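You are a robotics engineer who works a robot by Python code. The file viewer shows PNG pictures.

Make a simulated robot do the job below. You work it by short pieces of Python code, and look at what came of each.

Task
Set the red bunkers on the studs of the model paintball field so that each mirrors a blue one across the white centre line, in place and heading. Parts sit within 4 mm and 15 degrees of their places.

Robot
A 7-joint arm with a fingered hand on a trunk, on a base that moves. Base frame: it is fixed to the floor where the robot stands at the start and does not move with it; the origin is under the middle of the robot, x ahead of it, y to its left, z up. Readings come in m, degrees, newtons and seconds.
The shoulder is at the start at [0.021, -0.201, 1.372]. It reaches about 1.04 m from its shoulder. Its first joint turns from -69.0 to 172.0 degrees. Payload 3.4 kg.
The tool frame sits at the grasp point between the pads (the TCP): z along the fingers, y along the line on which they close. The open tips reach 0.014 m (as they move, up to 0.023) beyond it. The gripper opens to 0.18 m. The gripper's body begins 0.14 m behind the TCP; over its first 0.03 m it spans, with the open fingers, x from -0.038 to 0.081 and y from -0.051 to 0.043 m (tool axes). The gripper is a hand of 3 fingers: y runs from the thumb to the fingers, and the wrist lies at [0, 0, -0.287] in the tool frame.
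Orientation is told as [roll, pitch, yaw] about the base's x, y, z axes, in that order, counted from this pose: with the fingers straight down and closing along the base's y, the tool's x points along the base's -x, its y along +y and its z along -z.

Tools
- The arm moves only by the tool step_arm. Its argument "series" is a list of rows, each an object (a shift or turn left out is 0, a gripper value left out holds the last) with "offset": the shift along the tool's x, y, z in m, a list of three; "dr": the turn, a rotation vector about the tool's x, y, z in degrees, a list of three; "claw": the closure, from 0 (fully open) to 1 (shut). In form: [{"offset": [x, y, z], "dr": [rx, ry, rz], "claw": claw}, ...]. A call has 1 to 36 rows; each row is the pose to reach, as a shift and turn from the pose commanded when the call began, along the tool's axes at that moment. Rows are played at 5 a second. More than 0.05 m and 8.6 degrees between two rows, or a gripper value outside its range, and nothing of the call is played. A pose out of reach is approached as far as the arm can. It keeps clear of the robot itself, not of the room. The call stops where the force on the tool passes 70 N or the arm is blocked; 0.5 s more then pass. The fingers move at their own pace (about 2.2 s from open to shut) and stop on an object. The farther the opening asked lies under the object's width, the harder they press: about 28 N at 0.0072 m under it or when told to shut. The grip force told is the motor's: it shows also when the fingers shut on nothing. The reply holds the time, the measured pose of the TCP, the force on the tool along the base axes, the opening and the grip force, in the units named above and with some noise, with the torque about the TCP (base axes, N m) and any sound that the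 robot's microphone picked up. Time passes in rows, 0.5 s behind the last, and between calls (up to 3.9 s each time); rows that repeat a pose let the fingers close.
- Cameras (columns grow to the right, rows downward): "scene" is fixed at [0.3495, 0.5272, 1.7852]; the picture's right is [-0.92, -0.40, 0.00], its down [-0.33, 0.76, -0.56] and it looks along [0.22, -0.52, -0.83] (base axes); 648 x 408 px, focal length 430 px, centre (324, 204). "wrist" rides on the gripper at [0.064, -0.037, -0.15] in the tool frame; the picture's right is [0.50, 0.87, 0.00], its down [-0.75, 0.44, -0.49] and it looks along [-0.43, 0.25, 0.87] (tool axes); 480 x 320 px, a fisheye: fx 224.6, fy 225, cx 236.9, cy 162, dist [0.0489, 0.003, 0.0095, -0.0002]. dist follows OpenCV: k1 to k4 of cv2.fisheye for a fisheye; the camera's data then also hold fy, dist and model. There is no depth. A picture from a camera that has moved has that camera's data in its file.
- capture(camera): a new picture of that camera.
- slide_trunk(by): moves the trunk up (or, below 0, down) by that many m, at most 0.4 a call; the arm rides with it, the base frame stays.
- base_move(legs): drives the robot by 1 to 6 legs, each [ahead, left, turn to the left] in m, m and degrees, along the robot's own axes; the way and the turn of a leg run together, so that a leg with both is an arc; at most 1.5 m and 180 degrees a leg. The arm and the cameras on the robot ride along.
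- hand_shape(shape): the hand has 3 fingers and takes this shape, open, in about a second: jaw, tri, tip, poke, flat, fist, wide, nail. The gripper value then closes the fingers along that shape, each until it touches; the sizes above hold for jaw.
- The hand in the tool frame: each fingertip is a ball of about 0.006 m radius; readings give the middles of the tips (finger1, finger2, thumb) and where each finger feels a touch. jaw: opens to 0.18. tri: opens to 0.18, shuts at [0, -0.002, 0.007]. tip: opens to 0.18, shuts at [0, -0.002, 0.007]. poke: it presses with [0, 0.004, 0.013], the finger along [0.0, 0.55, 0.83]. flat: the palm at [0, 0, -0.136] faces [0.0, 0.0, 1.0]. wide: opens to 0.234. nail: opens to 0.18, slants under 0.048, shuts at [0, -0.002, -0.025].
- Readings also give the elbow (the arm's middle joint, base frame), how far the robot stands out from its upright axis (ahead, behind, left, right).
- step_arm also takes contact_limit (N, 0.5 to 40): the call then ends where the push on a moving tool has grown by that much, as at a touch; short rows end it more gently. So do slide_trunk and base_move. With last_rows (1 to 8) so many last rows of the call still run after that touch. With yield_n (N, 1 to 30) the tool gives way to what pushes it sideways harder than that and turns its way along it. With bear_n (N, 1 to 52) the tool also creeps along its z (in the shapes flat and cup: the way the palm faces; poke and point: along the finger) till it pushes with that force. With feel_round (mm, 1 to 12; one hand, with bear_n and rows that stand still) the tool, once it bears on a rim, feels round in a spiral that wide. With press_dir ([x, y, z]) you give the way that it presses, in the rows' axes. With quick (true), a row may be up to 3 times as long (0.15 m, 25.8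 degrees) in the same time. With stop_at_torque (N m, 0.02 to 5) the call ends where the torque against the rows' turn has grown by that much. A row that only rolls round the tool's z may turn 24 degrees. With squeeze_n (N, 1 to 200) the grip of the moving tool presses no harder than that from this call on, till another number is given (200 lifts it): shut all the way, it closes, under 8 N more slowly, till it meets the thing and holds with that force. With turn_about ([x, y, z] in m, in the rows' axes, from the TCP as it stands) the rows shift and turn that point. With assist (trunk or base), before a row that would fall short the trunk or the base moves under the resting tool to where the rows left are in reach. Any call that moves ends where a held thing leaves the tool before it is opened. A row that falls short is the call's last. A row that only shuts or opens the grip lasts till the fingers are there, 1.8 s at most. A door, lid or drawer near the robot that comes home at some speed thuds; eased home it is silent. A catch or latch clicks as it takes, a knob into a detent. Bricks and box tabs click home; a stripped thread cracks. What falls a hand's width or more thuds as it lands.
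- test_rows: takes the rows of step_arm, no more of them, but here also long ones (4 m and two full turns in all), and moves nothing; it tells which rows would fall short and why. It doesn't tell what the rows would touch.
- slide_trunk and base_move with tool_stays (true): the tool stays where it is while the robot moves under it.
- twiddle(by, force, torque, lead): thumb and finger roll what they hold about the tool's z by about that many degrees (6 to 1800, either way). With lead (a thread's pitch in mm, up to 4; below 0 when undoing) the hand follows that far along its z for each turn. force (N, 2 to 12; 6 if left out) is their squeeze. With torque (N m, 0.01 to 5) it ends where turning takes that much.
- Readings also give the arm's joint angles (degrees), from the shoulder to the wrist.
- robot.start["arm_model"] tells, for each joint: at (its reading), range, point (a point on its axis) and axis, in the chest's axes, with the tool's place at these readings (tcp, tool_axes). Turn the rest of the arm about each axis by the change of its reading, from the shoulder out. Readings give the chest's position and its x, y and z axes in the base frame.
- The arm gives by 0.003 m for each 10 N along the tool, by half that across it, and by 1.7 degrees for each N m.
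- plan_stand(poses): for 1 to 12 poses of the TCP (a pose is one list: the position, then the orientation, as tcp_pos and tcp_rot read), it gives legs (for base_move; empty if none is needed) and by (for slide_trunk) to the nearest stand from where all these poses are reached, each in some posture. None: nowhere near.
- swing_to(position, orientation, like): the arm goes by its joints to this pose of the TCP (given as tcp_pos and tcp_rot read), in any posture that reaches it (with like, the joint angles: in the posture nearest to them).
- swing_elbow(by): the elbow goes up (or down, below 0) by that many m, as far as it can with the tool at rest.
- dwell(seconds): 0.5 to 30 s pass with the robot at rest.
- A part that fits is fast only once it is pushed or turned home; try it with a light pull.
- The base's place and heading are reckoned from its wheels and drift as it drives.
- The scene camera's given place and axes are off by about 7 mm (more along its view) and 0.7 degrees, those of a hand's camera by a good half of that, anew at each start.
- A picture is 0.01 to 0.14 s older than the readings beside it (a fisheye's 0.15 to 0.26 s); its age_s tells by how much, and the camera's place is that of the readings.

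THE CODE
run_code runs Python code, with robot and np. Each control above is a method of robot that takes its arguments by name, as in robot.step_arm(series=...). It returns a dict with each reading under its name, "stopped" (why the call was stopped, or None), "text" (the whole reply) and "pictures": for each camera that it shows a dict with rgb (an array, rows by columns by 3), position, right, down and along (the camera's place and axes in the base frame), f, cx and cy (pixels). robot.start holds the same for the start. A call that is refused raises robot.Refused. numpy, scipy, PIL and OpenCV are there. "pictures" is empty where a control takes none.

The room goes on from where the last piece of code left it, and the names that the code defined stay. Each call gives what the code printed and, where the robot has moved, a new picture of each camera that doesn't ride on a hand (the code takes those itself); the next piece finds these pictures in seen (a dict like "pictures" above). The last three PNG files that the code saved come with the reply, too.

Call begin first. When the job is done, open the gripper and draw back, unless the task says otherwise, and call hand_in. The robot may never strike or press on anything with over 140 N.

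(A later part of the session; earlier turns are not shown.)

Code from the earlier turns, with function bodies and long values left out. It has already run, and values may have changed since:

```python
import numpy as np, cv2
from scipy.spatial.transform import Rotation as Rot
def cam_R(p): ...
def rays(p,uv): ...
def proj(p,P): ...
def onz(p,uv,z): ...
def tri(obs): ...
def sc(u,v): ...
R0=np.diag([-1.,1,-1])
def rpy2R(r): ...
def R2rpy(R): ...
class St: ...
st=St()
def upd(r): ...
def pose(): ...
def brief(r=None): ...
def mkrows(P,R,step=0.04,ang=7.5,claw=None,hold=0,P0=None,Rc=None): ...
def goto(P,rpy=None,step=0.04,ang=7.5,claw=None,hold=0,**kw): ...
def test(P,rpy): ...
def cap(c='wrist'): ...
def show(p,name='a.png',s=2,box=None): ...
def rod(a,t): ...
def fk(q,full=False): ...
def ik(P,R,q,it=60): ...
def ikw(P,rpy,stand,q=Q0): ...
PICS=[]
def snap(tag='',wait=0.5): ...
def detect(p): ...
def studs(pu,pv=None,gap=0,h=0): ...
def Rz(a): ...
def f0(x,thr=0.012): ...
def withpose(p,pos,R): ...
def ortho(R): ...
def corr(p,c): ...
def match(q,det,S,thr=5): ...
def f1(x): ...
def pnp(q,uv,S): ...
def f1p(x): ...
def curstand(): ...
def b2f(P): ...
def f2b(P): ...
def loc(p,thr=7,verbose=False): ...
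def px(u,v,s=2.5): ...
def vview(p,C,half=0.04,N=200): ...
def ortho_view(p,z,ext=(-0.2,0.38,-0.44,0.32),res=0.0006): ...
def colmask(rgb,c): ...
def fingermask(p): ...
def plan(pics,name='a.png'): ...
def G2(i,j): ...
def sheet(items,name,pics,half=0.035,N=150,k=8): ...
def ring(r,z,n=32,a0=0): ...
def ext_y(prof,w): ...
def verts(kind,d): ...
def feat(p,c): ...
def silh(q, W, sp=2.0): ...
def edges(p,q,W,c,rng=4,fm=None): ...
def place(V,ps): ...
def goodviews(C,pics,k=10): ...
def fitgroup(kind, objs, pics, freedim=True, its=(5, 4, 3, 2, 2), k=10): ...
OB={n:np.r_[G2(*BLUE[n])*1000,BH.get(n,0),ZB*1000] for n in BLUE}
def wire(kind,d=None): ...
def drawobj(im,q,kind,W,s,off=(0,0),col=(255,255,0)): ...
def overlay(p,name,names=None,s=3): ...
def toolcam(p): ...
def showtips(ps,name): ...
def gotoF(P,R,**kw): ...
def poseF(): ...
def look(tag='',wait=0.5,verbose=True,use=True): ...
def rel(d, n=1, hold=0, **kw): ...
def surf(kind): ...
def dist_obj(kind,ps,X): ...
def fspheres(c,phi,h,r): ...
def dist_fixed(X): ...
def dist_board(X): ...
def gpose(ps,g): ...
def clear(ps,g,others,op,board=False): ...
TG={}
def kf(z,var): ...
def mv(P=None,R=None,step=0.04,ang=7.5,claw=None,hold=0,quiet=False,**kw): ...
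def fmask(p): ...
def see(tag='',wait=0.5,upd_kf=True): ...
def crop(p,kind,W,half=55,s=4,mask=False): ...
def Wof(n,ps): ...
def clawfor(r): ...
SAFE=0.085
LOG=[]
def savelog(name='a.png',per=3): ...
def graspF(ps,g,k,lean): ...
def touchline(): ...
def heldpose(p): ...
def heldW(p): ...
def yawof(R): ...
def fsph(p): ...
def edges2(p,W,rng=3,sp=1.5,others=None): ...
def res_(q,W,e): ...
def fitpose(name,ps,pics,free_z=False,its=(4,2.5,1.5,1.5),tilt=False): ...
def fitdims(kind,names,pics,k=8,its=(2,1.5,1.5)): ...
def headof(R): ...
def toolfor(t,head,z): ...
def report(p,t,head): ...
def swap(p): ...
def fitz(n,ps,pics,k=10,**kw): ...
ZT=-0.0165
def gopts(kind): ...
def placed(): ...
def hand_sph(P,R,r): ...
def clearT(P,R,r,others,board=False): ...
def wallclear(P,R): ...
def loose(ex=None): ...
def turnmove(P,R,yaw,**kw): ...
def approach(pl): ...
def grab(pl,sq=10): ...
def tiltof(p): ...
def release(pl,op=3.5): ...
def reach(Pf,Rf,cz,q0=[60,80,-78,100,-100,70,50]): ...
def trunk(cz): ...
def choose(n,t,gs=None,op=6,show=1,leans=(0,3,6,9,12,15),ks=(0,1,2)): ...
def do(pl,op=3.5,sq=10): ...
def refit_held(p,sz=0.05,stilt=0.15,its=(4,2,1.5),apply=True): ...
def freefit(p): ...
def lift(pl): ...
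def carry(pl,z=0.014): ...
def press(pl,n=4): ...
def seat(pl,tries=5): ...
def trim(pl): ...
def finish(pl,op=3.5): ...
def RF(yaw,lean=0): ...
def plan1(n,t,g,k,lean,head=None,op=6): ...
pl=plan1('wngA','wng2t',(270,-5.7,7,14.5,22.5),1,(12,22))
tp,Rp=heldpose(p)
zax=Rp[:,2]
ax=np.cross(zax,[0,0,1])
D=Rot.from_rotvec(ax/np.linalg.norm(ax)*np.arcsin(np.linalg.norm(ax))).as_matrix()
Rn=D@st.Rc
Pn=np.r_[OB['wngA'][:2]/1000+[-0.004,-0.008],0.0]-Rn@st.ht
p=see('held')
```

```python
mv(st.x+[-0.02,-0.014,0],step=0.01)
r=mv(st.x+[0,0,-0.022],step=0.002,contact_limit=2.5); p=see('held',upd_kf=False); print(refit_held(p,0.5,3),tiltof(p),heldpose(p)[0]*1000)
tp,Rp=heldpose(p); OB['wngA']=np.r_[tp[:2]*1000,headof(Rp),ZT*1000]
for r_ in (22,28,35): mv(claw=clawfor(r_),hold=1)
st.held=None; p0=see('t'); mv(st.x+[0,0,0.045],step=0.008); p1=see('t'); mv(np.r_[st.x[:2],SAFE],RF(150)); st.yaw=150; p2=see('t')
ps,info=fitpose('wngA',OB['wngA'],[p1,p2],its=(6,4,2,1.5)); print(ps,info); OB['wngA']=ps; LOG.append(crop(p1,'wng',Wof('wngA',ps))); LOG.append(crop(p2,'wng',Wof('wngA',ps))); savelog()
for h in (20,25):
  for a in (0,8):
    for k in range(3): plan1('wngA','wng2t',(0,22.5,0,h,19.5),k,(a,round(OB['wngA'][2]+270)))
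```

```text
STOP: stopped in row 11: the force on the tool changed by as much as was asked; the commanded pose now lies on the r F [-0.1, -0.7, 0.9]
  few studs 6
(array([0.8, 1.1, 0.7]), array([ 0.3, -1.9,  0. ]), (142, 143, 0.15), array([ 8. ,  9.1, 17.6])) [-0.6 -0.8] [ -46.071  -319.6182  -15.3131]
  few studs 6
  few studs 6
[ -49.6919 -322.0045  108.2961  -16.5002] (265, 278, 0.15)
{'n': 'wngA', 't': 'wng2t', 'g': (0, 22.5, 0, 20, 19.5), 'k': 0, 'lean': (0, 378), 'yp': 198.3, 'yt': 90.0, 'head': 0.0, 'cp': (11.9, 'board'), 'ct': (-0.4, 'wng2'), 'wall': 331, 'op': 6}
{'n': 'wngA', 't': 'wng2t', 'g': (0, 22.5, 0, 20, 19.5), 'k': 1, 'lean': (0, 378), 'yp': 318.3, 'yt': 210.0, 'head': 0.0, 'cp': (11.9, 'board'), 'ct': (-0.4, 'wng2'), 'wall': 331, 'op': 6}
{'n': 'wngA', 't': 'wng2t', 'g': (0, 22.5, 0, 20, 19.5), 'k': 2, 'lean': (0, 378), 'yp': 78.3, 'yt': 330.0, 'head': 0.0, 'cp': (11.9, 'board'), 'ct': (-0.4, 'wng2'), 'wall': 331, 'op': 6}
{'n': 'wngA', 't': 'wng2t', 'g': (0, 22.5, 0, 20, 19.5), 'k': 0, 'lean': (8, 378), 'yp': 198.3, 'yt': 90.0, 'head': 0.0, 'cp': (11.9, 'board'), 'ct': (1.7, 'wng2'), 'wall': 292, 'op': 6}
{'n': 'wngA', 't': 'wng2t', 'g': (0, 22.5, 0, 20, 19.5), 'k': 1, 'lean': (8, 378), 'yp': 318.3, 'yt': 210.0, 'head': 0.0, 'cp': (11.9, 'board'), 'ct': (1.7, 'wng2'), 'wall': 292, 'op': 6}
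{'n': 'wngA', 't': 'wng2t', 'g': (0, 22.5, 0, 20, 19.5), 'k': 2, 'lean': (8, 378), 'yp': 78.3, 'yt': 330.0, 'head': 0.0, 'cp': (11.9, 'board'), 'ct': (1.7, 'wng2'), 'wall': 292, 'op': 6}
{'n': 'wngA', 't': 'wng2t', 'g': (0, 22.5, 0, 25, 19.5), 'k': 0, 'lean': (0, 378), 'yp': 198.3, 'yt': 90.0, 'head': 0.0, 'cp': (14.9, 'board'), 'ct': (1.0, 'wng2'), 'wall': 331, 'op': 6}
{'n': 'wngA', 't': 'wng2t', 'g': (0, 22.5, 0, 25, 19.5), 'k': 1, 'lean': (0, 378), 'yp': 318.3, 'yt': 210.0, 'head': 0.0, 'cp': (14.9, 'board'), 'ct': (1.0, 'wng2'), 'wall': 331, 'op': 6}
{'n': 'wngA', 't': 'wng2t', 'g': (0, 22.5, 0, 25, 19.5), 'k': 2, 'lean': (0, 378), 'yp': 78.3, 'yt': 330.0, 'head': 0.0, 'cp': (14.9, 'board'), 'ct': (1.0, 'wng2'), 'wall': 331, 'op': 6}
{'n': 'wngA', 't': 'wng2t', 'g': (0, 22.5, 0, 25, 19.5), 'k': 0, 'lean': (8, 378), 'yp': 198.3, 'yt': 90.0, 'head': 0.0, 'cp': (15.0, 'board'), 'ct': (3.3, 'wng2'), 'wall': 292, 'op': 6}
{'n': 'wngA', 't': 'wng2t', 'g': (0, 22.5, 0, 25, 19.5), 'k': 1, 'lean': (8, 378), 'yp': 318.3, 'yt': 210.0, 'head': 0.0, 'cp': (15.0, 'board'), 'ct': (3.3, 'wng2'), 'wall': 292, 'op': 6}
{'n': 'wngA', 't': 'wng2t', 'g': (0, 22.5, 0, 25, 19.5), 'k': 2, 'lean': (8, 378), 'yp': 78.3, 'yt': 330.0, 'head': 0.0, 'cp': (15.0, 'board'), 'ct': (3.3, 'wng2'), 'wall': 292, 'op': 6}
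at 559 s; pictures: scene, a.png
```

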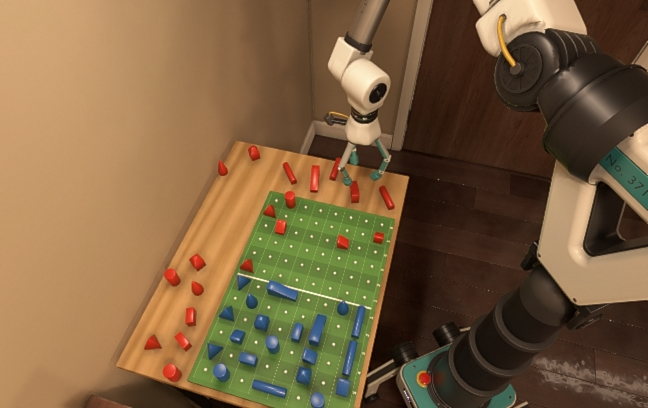

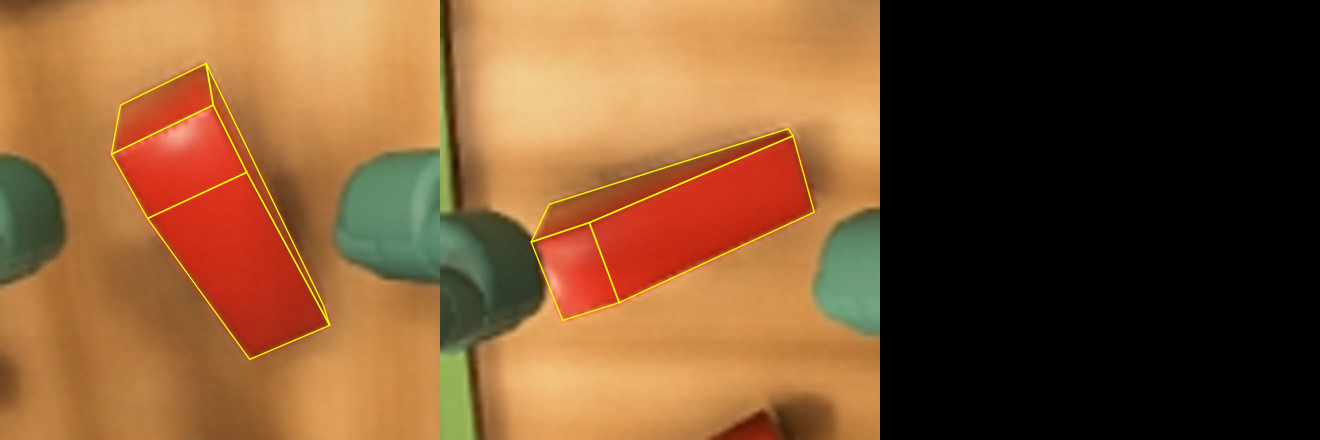

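```python
def see(tag='',wait=0.5,upd_kf=True):
    p=loc(snap(tag,wait)); p['fm']=fmask(p)
    if p['n']>=6:
        st.err=0.5*st.err+0.5*p['err']
        if st.moved and upd_kf: kf(p['tcpF'],1.1 if p['n']>9 else 1.6); st.moved=False
    else:
        print('  few studs',p['n'])
        if st.moved and upd_kf: kf(p['tcpF'],3); st.moved=False
    return p
pl=plan1('wngA','wng2t',(0,22.0,0,25.5,19.5),0,0)
try:
    approach(pl); grab(pl,12); lift(pl)
    for k in range(2):
        p=see('held',2.0); h=refit_held(p); print(h[2],h[3],freefit(p),p['gap'],st.last['finger_force'],touchline())
finally: savelog()
```

```text
{'n': 'wngA', 't': 'wng2t', 'g': (0, 22.0, 0, 25.5, 19.5), 'k': 0, 'lean': 0, 'yp': 198.3, 'yt': 90.0, 'head': 0.0, 'cp': (15.6, 'board'), 'ct': (1.4, 'wng2'), 'wall': 331, 'op': 6}
wngA refit [ 0.2 -0.2  0.3  0. ] (172, 189, 0.15) J [16.0, 103.6, -78.9, 114.1, -108.7, 28.3, -46.2]
 at grip, err [ 1.5  0.3 -0.7] 1 F [0.9, -1.7, 0.2]
 gap 0.0227 ff 12.0 F [0.1, 0.8, 0.0] r [16.7 17.3 13.8] ['touch: [[0.0106, 0.0075, 0.0071], [-0.011, 0.0085, 0.007], [0.0, -0.0103, 0.0067]]']
 moved [ 1.7 -3.2  1.  -0. ] (92, 93, 0.12)
 free (array([ 0.2, -0.1, -0.3]), array([ 0.9, -0.6, -0.6]), (96, 102, 0.08), array([-0.6, 25.9, 31.7]))
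 lifted (72, 85, 0.18) [-0.8 25.5 31.4] free dz -3.5 rot [1.4 1.8] (90, 94, 0.19) gap 0.0232 ['touch: [[0.0114, 0.0084, 0.0067], [-0.01, 0.0092, 0.0063], [0.0004, -0.0086, 0.0062]]']
(80, 86, 0.32) [-0.4 27.3 31.4] free dz -2.6 rot [0.1 1.2] (78, 83, 0.22) 0.0216 11.8 ['touch: [[0.0105, 0.0089, 0.0074], [-0.0105, 0.0093, 0.0067], [0.0, -0.0092, 0.0057]]']
(78, 84, 0.32) [-0.3 27.7 31.4] free dz -2.6 rot [-0.9  1.2] (76, 80, 0.21) 0.021 11.9 ['touch: [[0.0113, 0.0087, 0.0061], [-0.0116, 0.0104, 0.0067], [0.0003, -0.0088, 0.007]]']
at 576 s; pictures: scene, a.png
```

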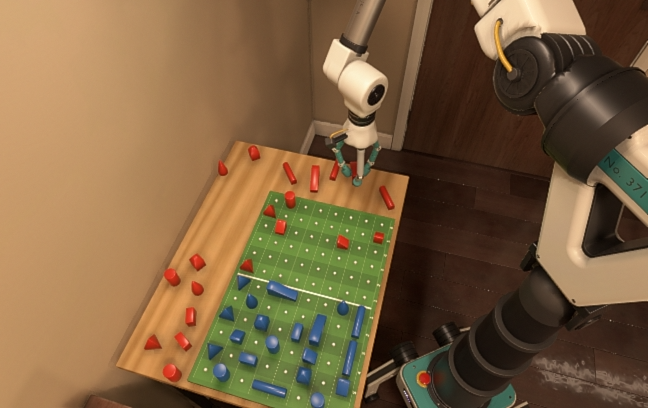

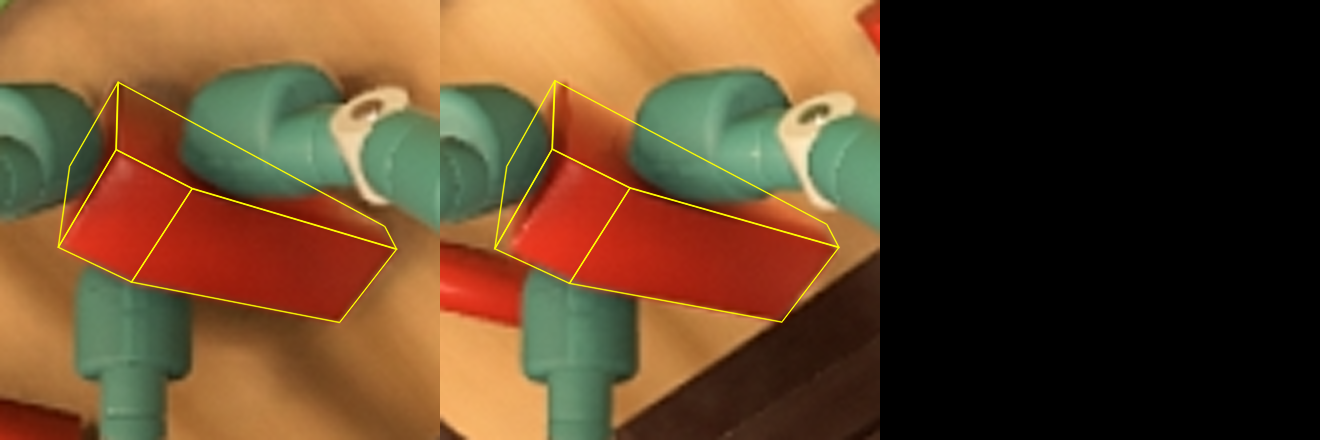

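```python
p=see('held',1.0)
keep=(st.ht.copy(),st.hR.copy())
for sz in (0.1,0.5,4):
    st.ht,st.hR=keep[0].copy(),keep[1].copy()
    for k in range(2): h=refit_held(p,sz,8,its=(4,2,1.5))
    tp,Rp=heldpose(p); print(sz,h[2],h[3],'pitch(high end up) %.1f roll %.1f'%(np.degrees(Rp[2,0]),np.degrees(Rp[2,1]))); LOG.append(crop(p,'wng',heldW(p)))
print(p['tips'],touchline())
st.ht,st.hR=keep
savelog()
```

```text
0.1 (78, 84, 0.34) [-1.1 27.8 31.8] pitch(high end up) 1.2 roll 1.8
0.5 (85, 93, 0.3) [-1.4 28.  32.3] pitch(high end up) 0.9 roll 1.9
4 (73, 79, 0.21) [-2.3 28.9 34.4] pitch(high end up) -0.4 roll 1.4
[[ 0.0145  0.0089  0.0076]
 [-0.0146  0.0098  0.007 ]
 [-0.0002 -0.0132  0.0069]] ['touch: [[0.0106, 0.0089, 0.007], [-0.0103, 0.0103, 0.0071], [-0.0001, -0.0086, 0.0075]]']
at 577 s; pictures: scene, a.png
```

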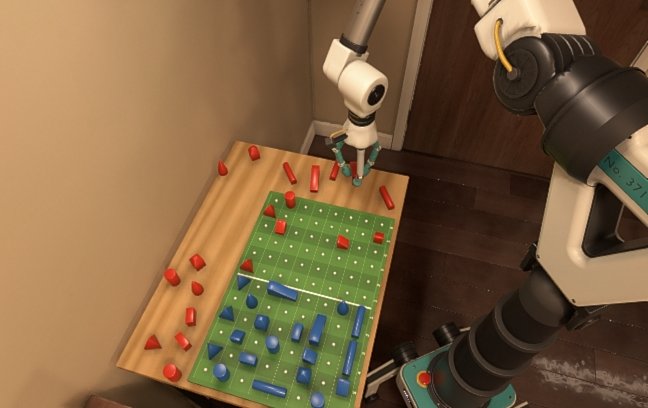

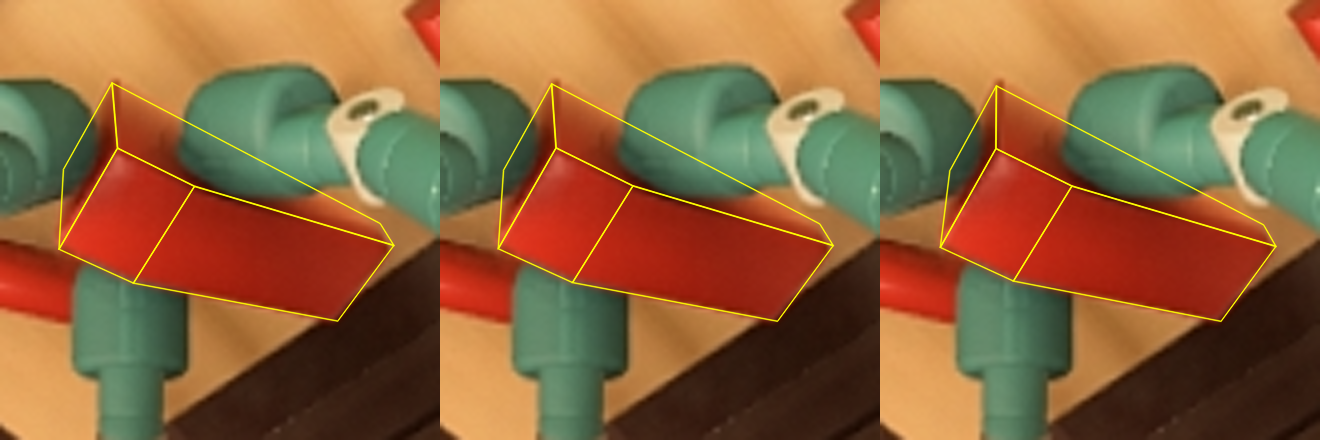

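```python
try:
    carry(pl); ok=seat(pl,3); print(ok,touchline())
finally: savelog()
```

```text
over (76, 80, 0.18) [ 0.  24.2 31.4] (array([ 1.4, -1.3, 60.7]), -0.2) free dz -0.8 rot [-0.6 -0.2] (77, 78, 0.14)
 hover (80, 80, 0.17) [ 1.6 23.5 31.4] (array([ 0.3, -0.9, 14.4]), -0.0) free dz -0.2 rot [-1.1  0.5] (79, 79, 0.15)
 low (75, 78, 0.19) [ 1.2 23.7 31.4] (array([-0.2,  1.4,  5.4]), 0.0) aim [-0.1  0.5] 0
 down (78, 81, 0.22) [ 1.  23.1 31.4] (array([-0.4,  0.2, -4.7]), -0.6) F [0.1, 0.5, 0.8] stopped
 press (78, 81, 0.25) [ 0.8 23.1 31.4] (array([-0.5,  0.2, -4.9]), -0.5) F [0.8, 0.0, 2.6] free dz 0.9 rot [-1.2  1. ] (80, 83, 0.12)
True ['touch: [[0.011, 0.0088, 0.0074], [-0.0107, 0.0099, 0.006], [0.0, -0.0091, 0.0058]]']
at 590 s; pictures: scene, a.png
```

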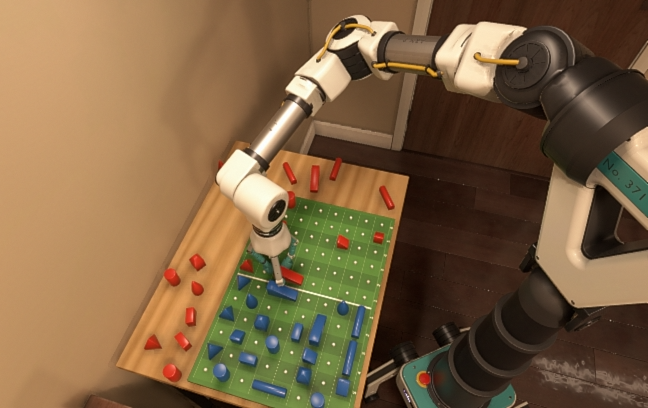

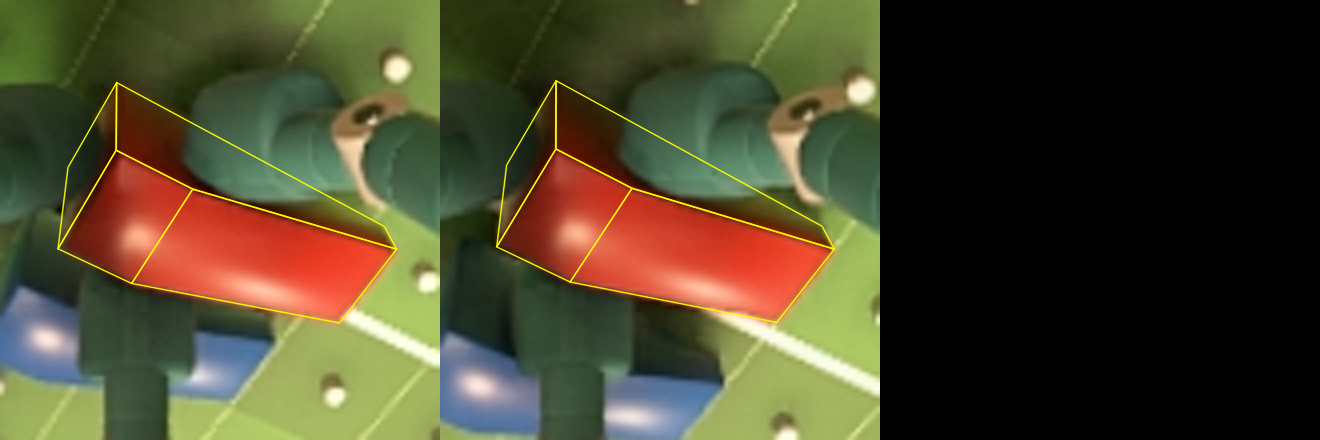

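```python
release(pl,2.0); savelog()
TP=np.array([toolcam(p)['position'] for p in PICS]); TR=Rot.from_matrix([ortho(cam_R(toolcam(p))) for p in PICS])
print(TP.mean(0)*1000,TP.std(0)*1000,(TR*TR.mean().inv()).as_rotvec(degrees=True).std(0))
CT=TP.mean(0); CR=TR.mean().as_matrix()
HH=[p for p in PICS if p['tag']=='held'][-9:]
for p in HH: print((toolcam(p)['position']-CT).round(4)*1000)
```

```text
open r [21.5 22.3 18.4] ['touch: [-, [-0.0296, 0.0172, -0.0024], -]'] [0.4, -2.2, 1.9]
 PLACED wngA wng2t off [-0.4 -0.3] head -1.0 (278, 317, 0.2) | free: dz -0.4 tilt [-0.3  0.9] (282, 318, 0.19)
[  62.7382  -39.0821 -144.3457] [1.1446 1.5041 0.9697] [0.0722 0.0797 0.0703]
[-1.2  2.2  1.2]
[-1.2  2.2  1.2]
[-1.2  2.2  1.2]
[-1.2  2.2  1.2]
[-0.3 -1.5 -1.4]
[ 0.7 -1.4 -0.4]
[ 1.1 -1.7 -1.7]
[ 0.6 -2.3 -0.2]
[ 0.4 -2.3 -0.2]
at 597 s; pictures: scene, a.png
```

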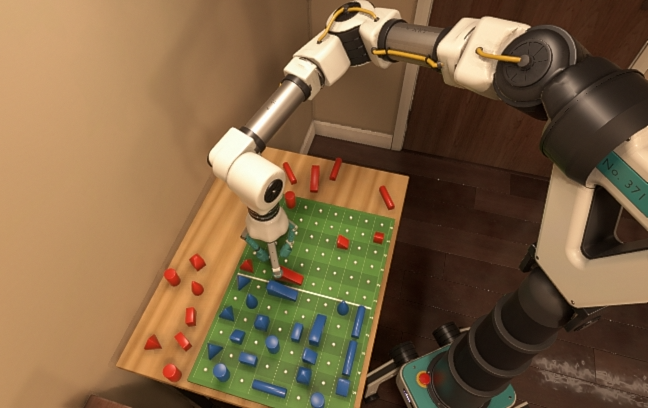

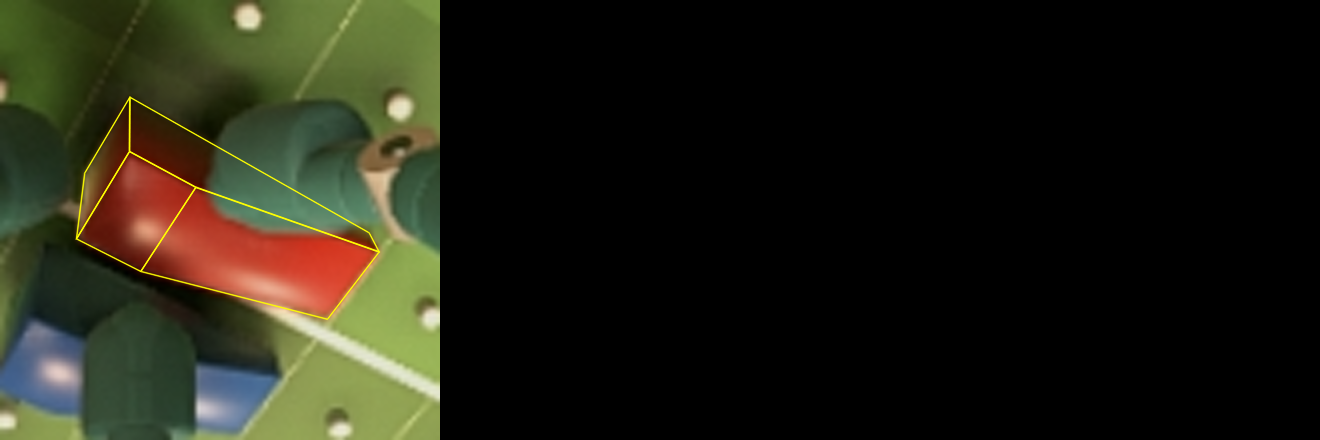

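```python
_loc=loc
def loc(p,thr=7,verbose=False):
    _loc(p,thr,False); q=p['F']
    p['RF']=ortho(cam_R(q))@CR.T; p['tcpF']=q['position']-p['RF']@CT; p['err']=p['tcpF']-b2f(p['tcp']); return p
def toolcam(p): return withpose(p,CT,CR)
def see(tag='',wait=0.5,upd_kf=True):
    p=loc(snap(tag,wait)); p['fm']=fmask(p)
    if p['n']>=6: st.err=0.8*st.err+0.2*p['err']
    else: print('  few studs',p['n'])
    if st.moved and upd_kf: kf(p['tcpF'],0.25 if p['n']>9 else 0.6 if p['n']>=6 else 1.5); st.moved=False
    return p
mv(st.x+[-0.03,0.03,0]); p=see('t'); mv(st.x+[0,0,0],RF(170)); st.yaw=170; p2=see('t')
print('blue wing',fitpose('wng2',OB['wng2'],[swap(p),swap(p2)],free_z=True,tilt=True),OB['wng2'])
print('blue dor',fitpose('dor3',OB['dor3'],[swap(p),swap(p2)],free_z=True,tilt=True),OB['dor3'])
print('red wing',fitpose('wngA',OB['wngA'],[p,p2],free_z=True,tilt=True))
pl=choose('brkB','brk2t',show=3); do(pl)
```

```text
blue wing (array([42.1669, 20.8019, -0.0835, -5.124 ,  0.5253, -2.4878]), (134, 200, 0.14)) [41.8 20.9  0.  -4.6]
blue dor (array([146.0613,  20.4048,  90.1239,  -3.073 ,   0.3402,  -0.13  ]), (125, 183, 0.09)) [146.3  20.9  90.   -4.6]
red wing (array([ 41.4444, -21.3854,  -0.2023,  -4.2783,   0.4516,   0.3578]), (169, 206, 0.09))
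(18.3, {'n': 'brkB', 't': 'brk2t', 'g': (0, 6.5, 0, 15.0, 17.1), 'k': 2, 'lean': 0, 'yp': 83.4, 'yt': 60.0, 'head': 90.0, 'cp': (7.5, 'brkA'), 'ct': (8.7, 'stud'), 'wall': 48, 'op': 6})
(18.2, {'n': 'brkB', 't': 'brk2t', 'g': (0, 6.5, 0, 15.0, 17.1), 'k': 0, 'lean': 0, 'yp': 203.4, 'yt': 180.0, 'head': 90.0, 'cp': (7.5, 'brkA'), 'ct': (8.7, 'stud'), 'wall': 48, 'op': 6})
(17.4, {'n': 'brkB', 't': 'brk2t', 'g': (0, 6.5, 0, 15.0, 17.1), 'k': 2, 'lean': 0, 'yp': 83.4, 'yt': 240.0, 'head': -90.0, 'cp': (7.5, 'brkA'), 'ct': (8.7, 'stud'), 'wall': 48, 'op': 6})
brkB refit [-0.1  0.3  0.3  0. ] (143, 162, 0.31) J [54.1, 35.3, -56.3, 48.4, -118.6, 79.0, 51.9]
 at grip, err [ 0.4 -0.   0.5] 0 F [0.4, 0.3, 0.7]
 gap 0.0185 ff 9.6 F [0.7, -0.8, -0.2] r [15.2 14.  14.2] ['touch: [[0.0108, 0.0044, 0.0067], [-0.0084, 0.0049, 0.0062], [0.0023, -0.0114, 0.0071]]']
 moved [ 1.1 -2.3 -0.   0. ] (91, 97, 0.36)
 free (array([ 1.1, -0.4,  1.7]), array([ 0.4, -1.9, -0.2]), (104, 110, 0.13), array([ 8.2, -5.2, 20.8]))
  STOP: stopped in row 3: the held thing left the tool; the commanded pose is now the measured one F [-0.2, 0.0, 0.4]
 lifted (8, 53, 0.19) [ 2.8 -8.9 22.6] free dz 0.2 rot [ 0.4 -1.3] (7, 52, 0.46) gap 0.0 []
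Traceback (most recent call last):
  File "code61", line 17, in <module>
    pl=choose('brkB','brk2t',show=3); do(pl)
                                      ~~^^^^
  File "code48", line 40, in do
    approach(pl); grab(pl,sq); lift(pl); finish(pl,op)
                               ~~~~^^^^
  File "code49", line 28, in lift
    if h[2][0]<0.5*h[2][1] or h[2][2]>0.5: raise RuntimeError('poor held fit')
                                           ^^^^^^^^^^^^^^^^^^^^^^^^^^^^^^^^^^^
RuntimeError: poor held fit
at 617 s; pictures: scene, a.png
```

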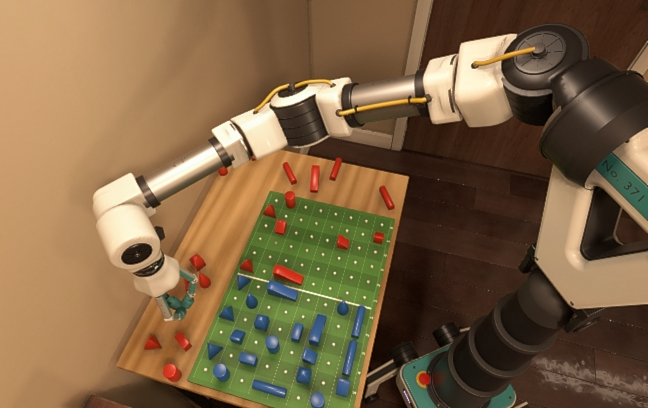

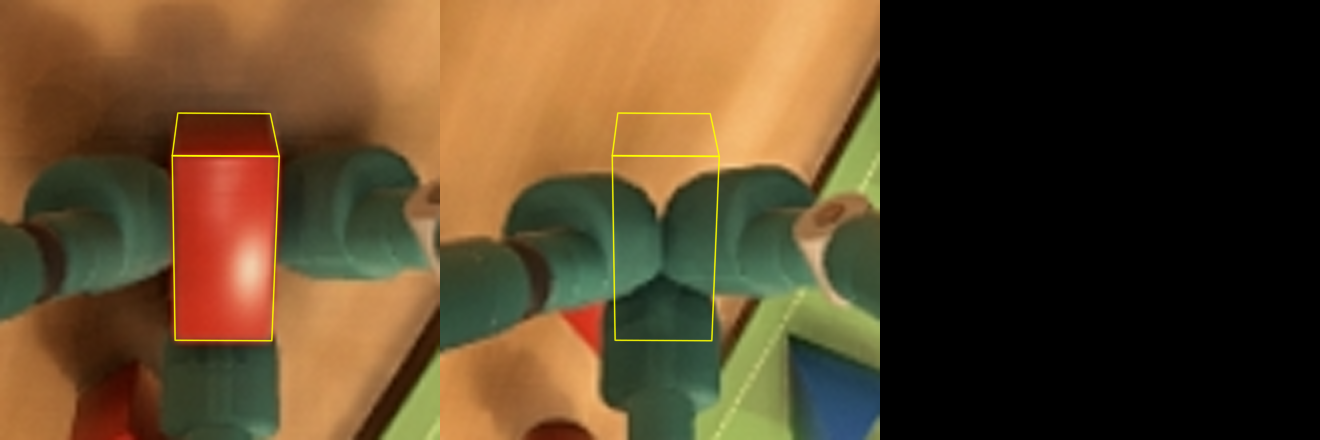

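```python
st.held=None
print(st.last['text'])
mv(np.r_[0.2,0.10,0.11],claw=clawfor(40)); p=see('t'); overlay(p,'a.png',list(loose()),2.5)
mv(np.r_[0.16,0.03,0.10],RF(20)); st.yaw=20; p2=see('t'); overlay(p2,'b.png',list(loose()),2.5)
```

```text
time: 617.5
tcp_pos: [0.7761, 0.331, 0.902]
tcp_rot: [0.0, 0.0, 91.1]
force: [0.7, 0.0, 0.2]
mean force: [0.05, 0.06, -0.16]
moment: [-0.02, 0.01, -0.01]
finger_gap: 0.0
finger_force: 10.1
shape: jaw
fingertips: [[0.0039, 0.0035, 0.0071], [-0.0038, 0.0029, 0.0066], [0.0001, -0.005, 0.0076]]
joint angles: [56.9, 39.0, -56.4, 56.5, -117.3, 84.6, 55.8]
elbow: [0.6079, 0.0143, 1.2404]
trunk travel left (down, up): [-0.504, 0.039]
robot x, y, heading: [0.0987, 0.0989, 45.8]
stands out: [0.688, 0.285, 0.261, 0.51]
chest position: [0.1096, 0.099, 1.3977]
chest axes: [[0.6984, 0.7157, -0.0042], [-0.7157, 0.6984, 0.0048], [0.0064, -0.0003, 1.0]]
at 622 s; pictures: scene, a.png, b.png
```

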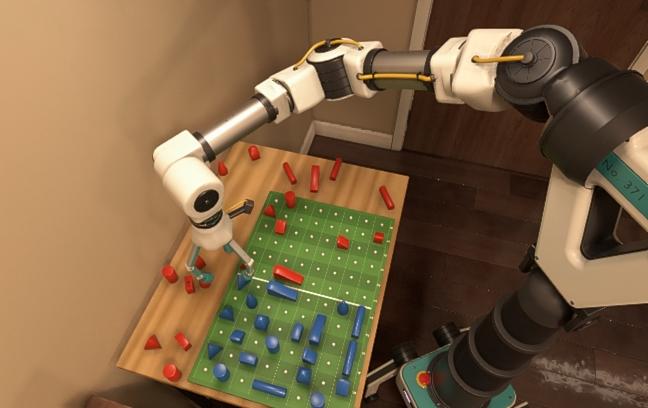

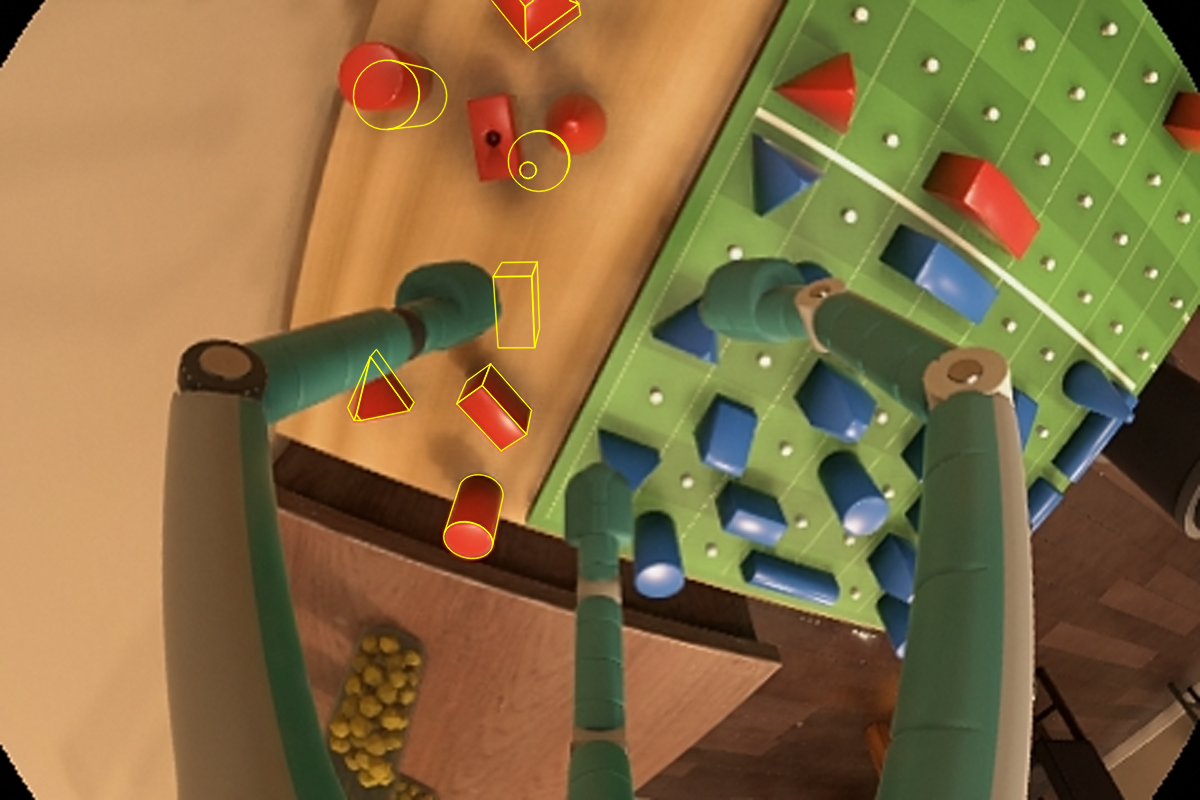

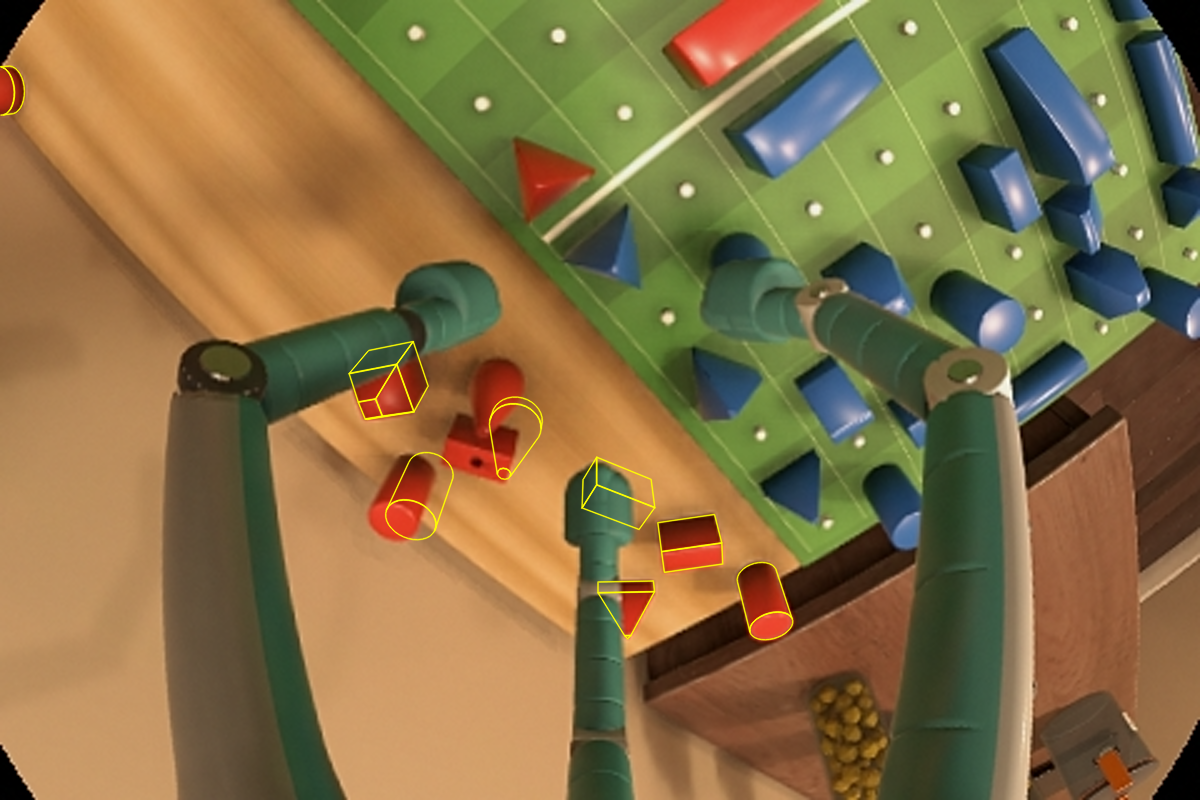

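```python
mv(np.r_[0.20,-0.03,0.09],RF(80)); st.yaw=80; p3=see('t')
NEW=[p,p2,p3]
def guess(p,uv,h): return onz(p['F'],px(*uv),ZT+h)[0][:2]*1000
OB['conA'][:2]=guess(p,(574,122),0.05); OB['canB'][:2]=guess(p,(372,76),0.0435); OB['brkB'][:2]=guess(p,(492,139),0.026)
a=guess(p,(487,97),0.026);b=guess(p,(498,181),0.026); OB['brkB'][2]=np.degrees(np.arctan2(*(b-a)[::-1]))
for n in ['conA','canB','brkB','temA','brkA','dorA','canA']:
    ps,info=fitpose(n,OB[n],NEW,its=(6,4,2,1.5)); print(n,ps.round(1),(ps-OB[n]).round(1),info); OB[n]=ps
overlay(p3,'a.png',list(loose()),2.5)
```

```text
conA [237.6  40.6  22.2 -16.5] [ 0.5  1.4  0.  -0. ] (166, 181, 0.16)
canB [ 320.2   50.4 -113.2  -16.5] [ 1.  -0.1 -0.  -0. ] (156, 158, 0.17)
brkB [267.   58.9 120.2 -16.5] [ 0.2 -0.6  1.2 -0. ] (176, 187, 0.18)
temA [274.   -0.5 -29.8 -16.5] [0.2 0.4 0.1 0. ] (77, 149, 0.23)
brkA [220.8 187.6 -30.3 -16.5] [ 0.2 -0.1 -0.1 -0. ] (196, 202, 0.18)
dorA [285.3 208.5  52.6 -16.5] [-0.3  0.1  1.5 -0. ] (86, 87, 0.17)
canA [209.3 256.8   0.6 -16.5] [ 0.2  0.  -0.   0. ] (179, 205, 0.22)
at 625 s; pictures: scene, a.png
```

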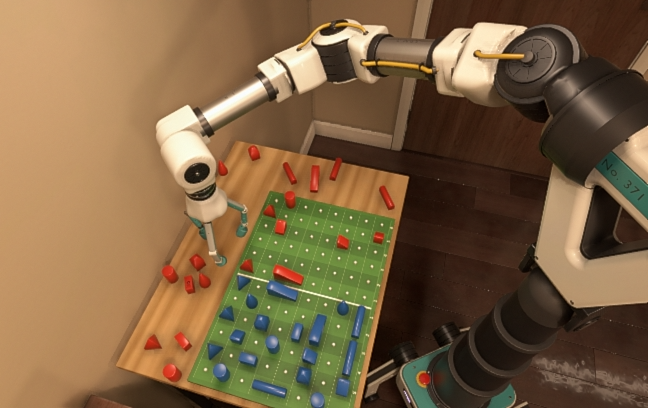

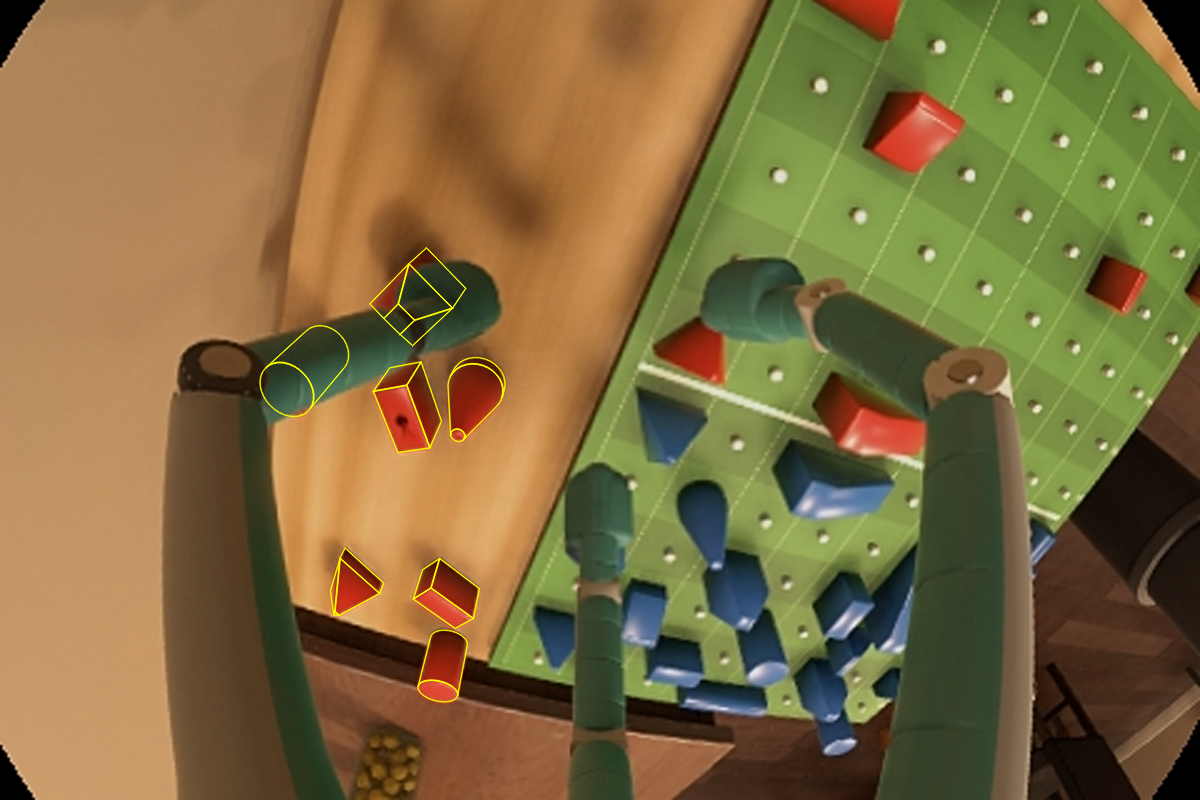

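```python
def tipr(): 
    t=np.array(st.last['fingertips']); return (np.hypot(t[:,0],t[:,1])*1000).round(1)
def descend(pl):
    n,g,k,lean=pl['n'],pl['g'],pl['k'],pl['lean']
    P,R=graspF(OB[n],g,k,lean)
    r=mv(P+[0,0,0.005],R,step=0.006,contact_limit=3)
    if r['stopped']: p=see('pick'); LOG.append(crop(p,n[:3],Wof(n,OB[n]))); raise RuntimeError('touched on way down')
    p=see('pick')
    for i in range(3):
        mv(P,step=0.003,contact_limit=3,quiet=True); p=see('pick'); e=(p['tcpF']-P)*1000
        if np.hypot(*e[:2])<0.9 and abs(e[2])<1.0: break
    print(' at grip, err',e.round(1),i,'F',st.last['force']); return R
def takehold(n,R):
    p=see('held'); print(' gap',p['gap'],'ff',st.last['finger_force'],'F',st.last['force'],'r',tipr(),touchline())
    ps,info=fitpose(n,OB[n],[p],its=(5,3,2,1.5)); print(' moved',(ps-OB[n]).round(1),info)
    st.held=n; st.hR=p['RF'].T@Rz(ps[2]); st.ht=p['RF'].T@(ps[[0,1,3]]/1000-p['tcpF']); st.Rpick=R; OB[n]=ps
    print('  in hand',(st.ht*1000).round(1),freefit(p)); LOG.append(crop(p,n[:3],heldW(p))); return p
pl=plan1('snkC','snk1t',(270,-5,0,9.5,20),0,0,head=0)
approach(pl); Rg=descend(pl)
for sq in (2,3.5):
    r=upd(robot.step_arm(series=[{'claw':1.0}]*3,squeeze_n=sq)); st.claw=1.0; print('sq',sq,tipr(),r['finger_force'],r['stopped'])
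    for k in range(3): upd(robot.dwell(seconds=1.5)); print('   ',tipr(),st.last['finger_force'],st.last['finger_gap'],touchline())
    p=takehold('snkC',Rg)
savelog()
```

```text
{'n': 'snkC', 't': 'snk1t', 'g': (270, -5, 0, 9.5, 20), 'k': 0, 'lean': 0, 'yp': 129.1, 'yt': 360.0, 'head': 0.0, 'cp': (18.8, 'wngB'), 'ct': (7.8, 'stud'), 'wall': 110, 'op': 6}
snkC refit [ 0.5 -0.3  0.  -0. ] (231, 239, 0.28) J [15.8, 93.1, -67.0, 79.7, -73.5, 40.2, -20.7]
 at grip, err [-0.  -0.3 -0.3] 0 F [0.2, 0.1, -0.4]
sq 2 [16.3 16.3 19.3] 2.0 None
    [16.3 15.3 19.3] 2.3 0.0222 ['touch: [[0.0141, 0.004, 0.0074], [-0.0123, 0.0037, 0.0066], [-0.0002, -0.0137, 0.0069]]']
    [16.3 15.3 19.3] 1.8 0.0222 ['touch: [[0.0142, 0.004, 0.0068], [-0.0129, 0.004, 0.0073], [0.0001, -0.0139, 0.0075]]']
    [16.3 15.3 19.3] 1.9 0.0222 ['touch: [[0.0136, 0.0037, 0.0065], [-0.0126, 0.0038, 0.0075], [-0.0001, -0.0135, 0.0069]]']
 gap 0.0222 ff 1.9 F [-0.2, 0.2, -0.1] r [16.3 15.3 19.3] ['touch: [[0.0146, 0.0043, 0.0073], [-0.0137, 0.0039, 0.0067], [0.0003, -0.0146, 0.0072]]']
 moved [ 0.3  0.2 -1.2  0. ] (108, 115, 0.17)
  in hand [-0.2 -5.6 16.1] free dz 0.4 rot [-0.4  0.6] (103, 109, 0.19)
sq 3.5 [16.7 13.7 19. ] 3.8 None
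    [14.7 13.3 17.6] 3.7 0.022 ['touch: [[0.0118, 0.0041, 0.0056], [-0.0105, 0.0036, 0.0062], [-0.0004, -0.0142, 0.0075]]']
    [14.9 12.5 17.6] 3.0 0.0213 ['touch: [[0.0123, 0.0038, 0.0072], [-0.0103, 0.0044, 0.007], [0.0003, -0.0139, 0.0079]]']
    [14.9 12.5 17.6] 3.4 0.0213 ['touch: [[0.0124, 0.0041, 0.0073], [-0.0096, 0.0039, 0.0076], [-0.0008, -0.0134, 0.0067]]']
 gap 0.0212 ff 3.6 F [0.1, 0.5, -0.2] r [14.3 13.2 17.6] ['touch: [[0.0116, 0.0035, 0.0072], [-0.0104, 0.0045, 0.0066], [0.0004, -0.0133, 0.0072]]']
 moved [-0.1 -0.2  0.9  0. ] (109, 113, 0.22)
  in hand [-0.1 -5.4 16.1] free dz 0.7 rot [-1.5  1.5] (107, 112, 0.17)
at 645 s; pictures: scene, a.png
```

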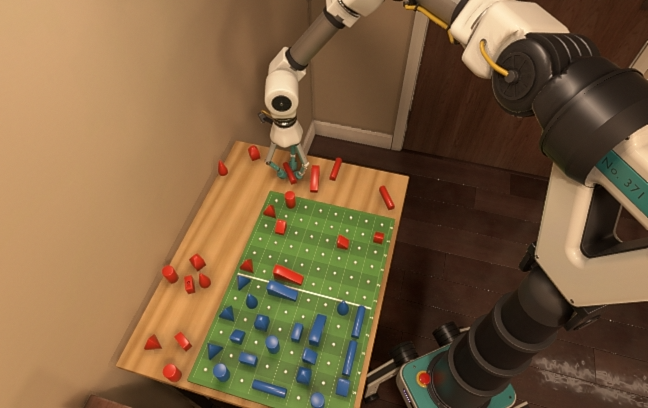

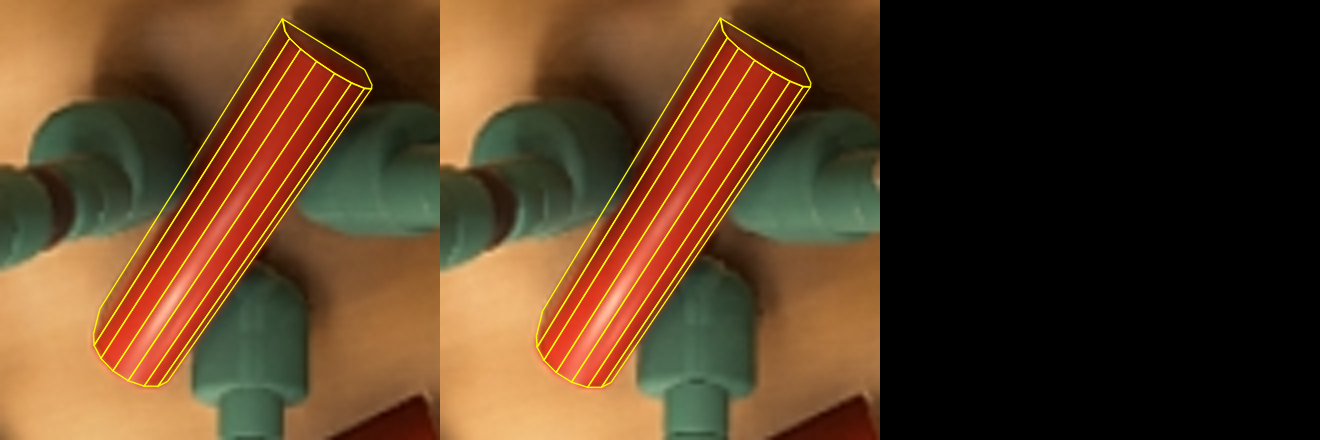

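```python
def lift(pl):
    n=pl['n']
    for dz in (0.004,0.008):
        r=mv(st.x+[0,0,dz],step=0.002)
        if r['stopped']: raise RuntimeError('lost')
        p=see('held',1.0); h=refit_held(p); print(' up',h[2],h[3],freefit(p),tipr(),st.last['finger_force'])
        if h[2][0]<0.5*h[2][1] or h[2][2]>0.55 or np.hypot(*h[0][:2])>2.5: LOG.append(crop(p,n[:3],heldW(p))); raise RuntimeError('shifting')
    zb=(st.Rc@st.ht)[2]
    r=mv(np.r_[st.x[:2],0.062-zb],step=0.015)
    if r['stopped']: raise RuntimeError('lost')
    if st.x[0]>0.23: mv(np.r_[0.22,st.x[1:]],step=0.025)
    p=see('held'); h=refit_held(p); print(' lifted',h[2],h[3],freefit(p),tipr(),st.last['finger_force']); LOG.append(crop(p,n[:3],heldW(p)))
    if h[2][0]<0.5*h[2][1] or h[2][2]>0.55: raise RuntimeError('poor held fit')
    return p
def grab(pl,sq=4):
    R=descend(pl); r=upd(robot.step_arm(series=[{'claw':1.0}]*3,squeeze_n=sq)); st.claw=1.0; upd(robot.dwell(seconds=1.5)); return takehold(pl['n'],R)
def press(pl,n=3):
    r=mv(hold=5,bear_n=n,press_dir=[float(a) for a in st.Rc.T@[0,0,-1]],quiet=True)
    p=see('held',upd_kf=False); h=refit_held(p); e=report(p,pl['t'],pl['head']); print(' press',h[2],h[3],e,'F',st.last['force'],freefit(p)); return e
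def seat(pl,tries=5):
    t,head=pl['t'],pl['head']
    for i in range(tries):
        for j in range(4):
            P,R=toolfor(t,head,0.005); hd=report(PICS[-1],t,head)[1]
            mv(P,R if abs(hd)>0.7 else None,step=0.005); p=see('held'); h=refit_held(p); e=report(p,t,head)
            if np.hypot(*e[0][:2])<0.6 and abs(e[1])<1.0: break
        print(' low',h[2],h[3],e,j)
        P,R=toolfor(t,head,-0.008)
        r=mv(P,step=0.002,contact_limit=2.5,quiet=True)
        p=see('held',upd_kf=False); h=refit_held(p); e=report(p,t,head); print(' down',h[2],h[3],e,'F',st.last['force'],'stopped' if r['stopped'] else 'free')
        e=press(pl); p=PICS[-1]
        if e[0][2]<=-3.0 and np.hypot(*e[0][:2])<2.2: LOG.append(crop(p,t[:3],heldW(p))); return True
    LOG.append(crop(p,t[:3],heldW(p))); return False
pl=plan1('snkC','snk1t',(270,-5,0,9.5,20),0,0,head=180)
try:
    lift(pl); carry(pl); ok=seat(pl,3); print(ok,touchline())
finally: savelog()
```

```text
{'n': 'snkC', 't': 'snk1t', 'g': (270, -5, 0, 9.5, 20), 'k': 0, 'lean': 0, 'yp': 128.8, 'yt': 180.0, 'head': 180.0, 'cp': (19.3, 'wngB'), 'ct': (7.8, 'stud'), 'wall': 110, 'op': 6}
 up (95, 109, 0.2) [ 0.1 -6.2 16.1] free dz 1.2 rot [-2.2  2.5] (114, 124, 0.2) [14.3 12.7 19.1] 3.6
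 up (110, 115, 0.37) [ 0.1 -6.2 16.1] free dz 1.5 rot [-4.   5.2] (113, 116, 0.21) [14.3 12.7 19.1] 3.1
 lifted (101, 110, 0.28) [ 0.  -6.1 16.1] free dz 0.2 rot [-2.6  6.5] (108, 112, 0.17) [14.2 11.9 19.5] 3.5
 over (104, 112, 0.39) [ 0.  -5.6 16.1] (array([ 1. , -0.4, 62.4]), 0.1) free dz 1.4 rot [-6.8 -0.6] (112, 114, 0.19)
 hover (118, 123, 0.3) [ 0.1 -5.7 16.1] (array([-0.3,  0.5, 14.3]), 1.4) free dz 1.0 rot [-4.1 -1. ] (128, 130, 0.16)
 low (114, 119, 0.34) [-0.2 -5.5 16.1] (array([ 0.4, -0. ,  4.6]), 0.3) 2
 down (108, 112, 0.28) [-0.3 -5.  16.1] (array([ 0.4, -0.5, -5.5]), 0.5) F [-0.3, 0.5, 1.1] stopped
 press (115, 117, 0.25) [-0.5 -4.9 16.1] (array([ 0.3, -0.6, -5.8]), 0.5) F [-0.7, -0.4, 2.0] free dz 1.9 rot [-2.7 -0.7] (121, 124, 0.17)
True ['touch: [[0.011, 0.0041, 0.0064], [-0.0099, 0.0043, 0.0054], [0.0004, -0.0136, 0.0068]]']
at 666 s; pictures: scene, a.png
```

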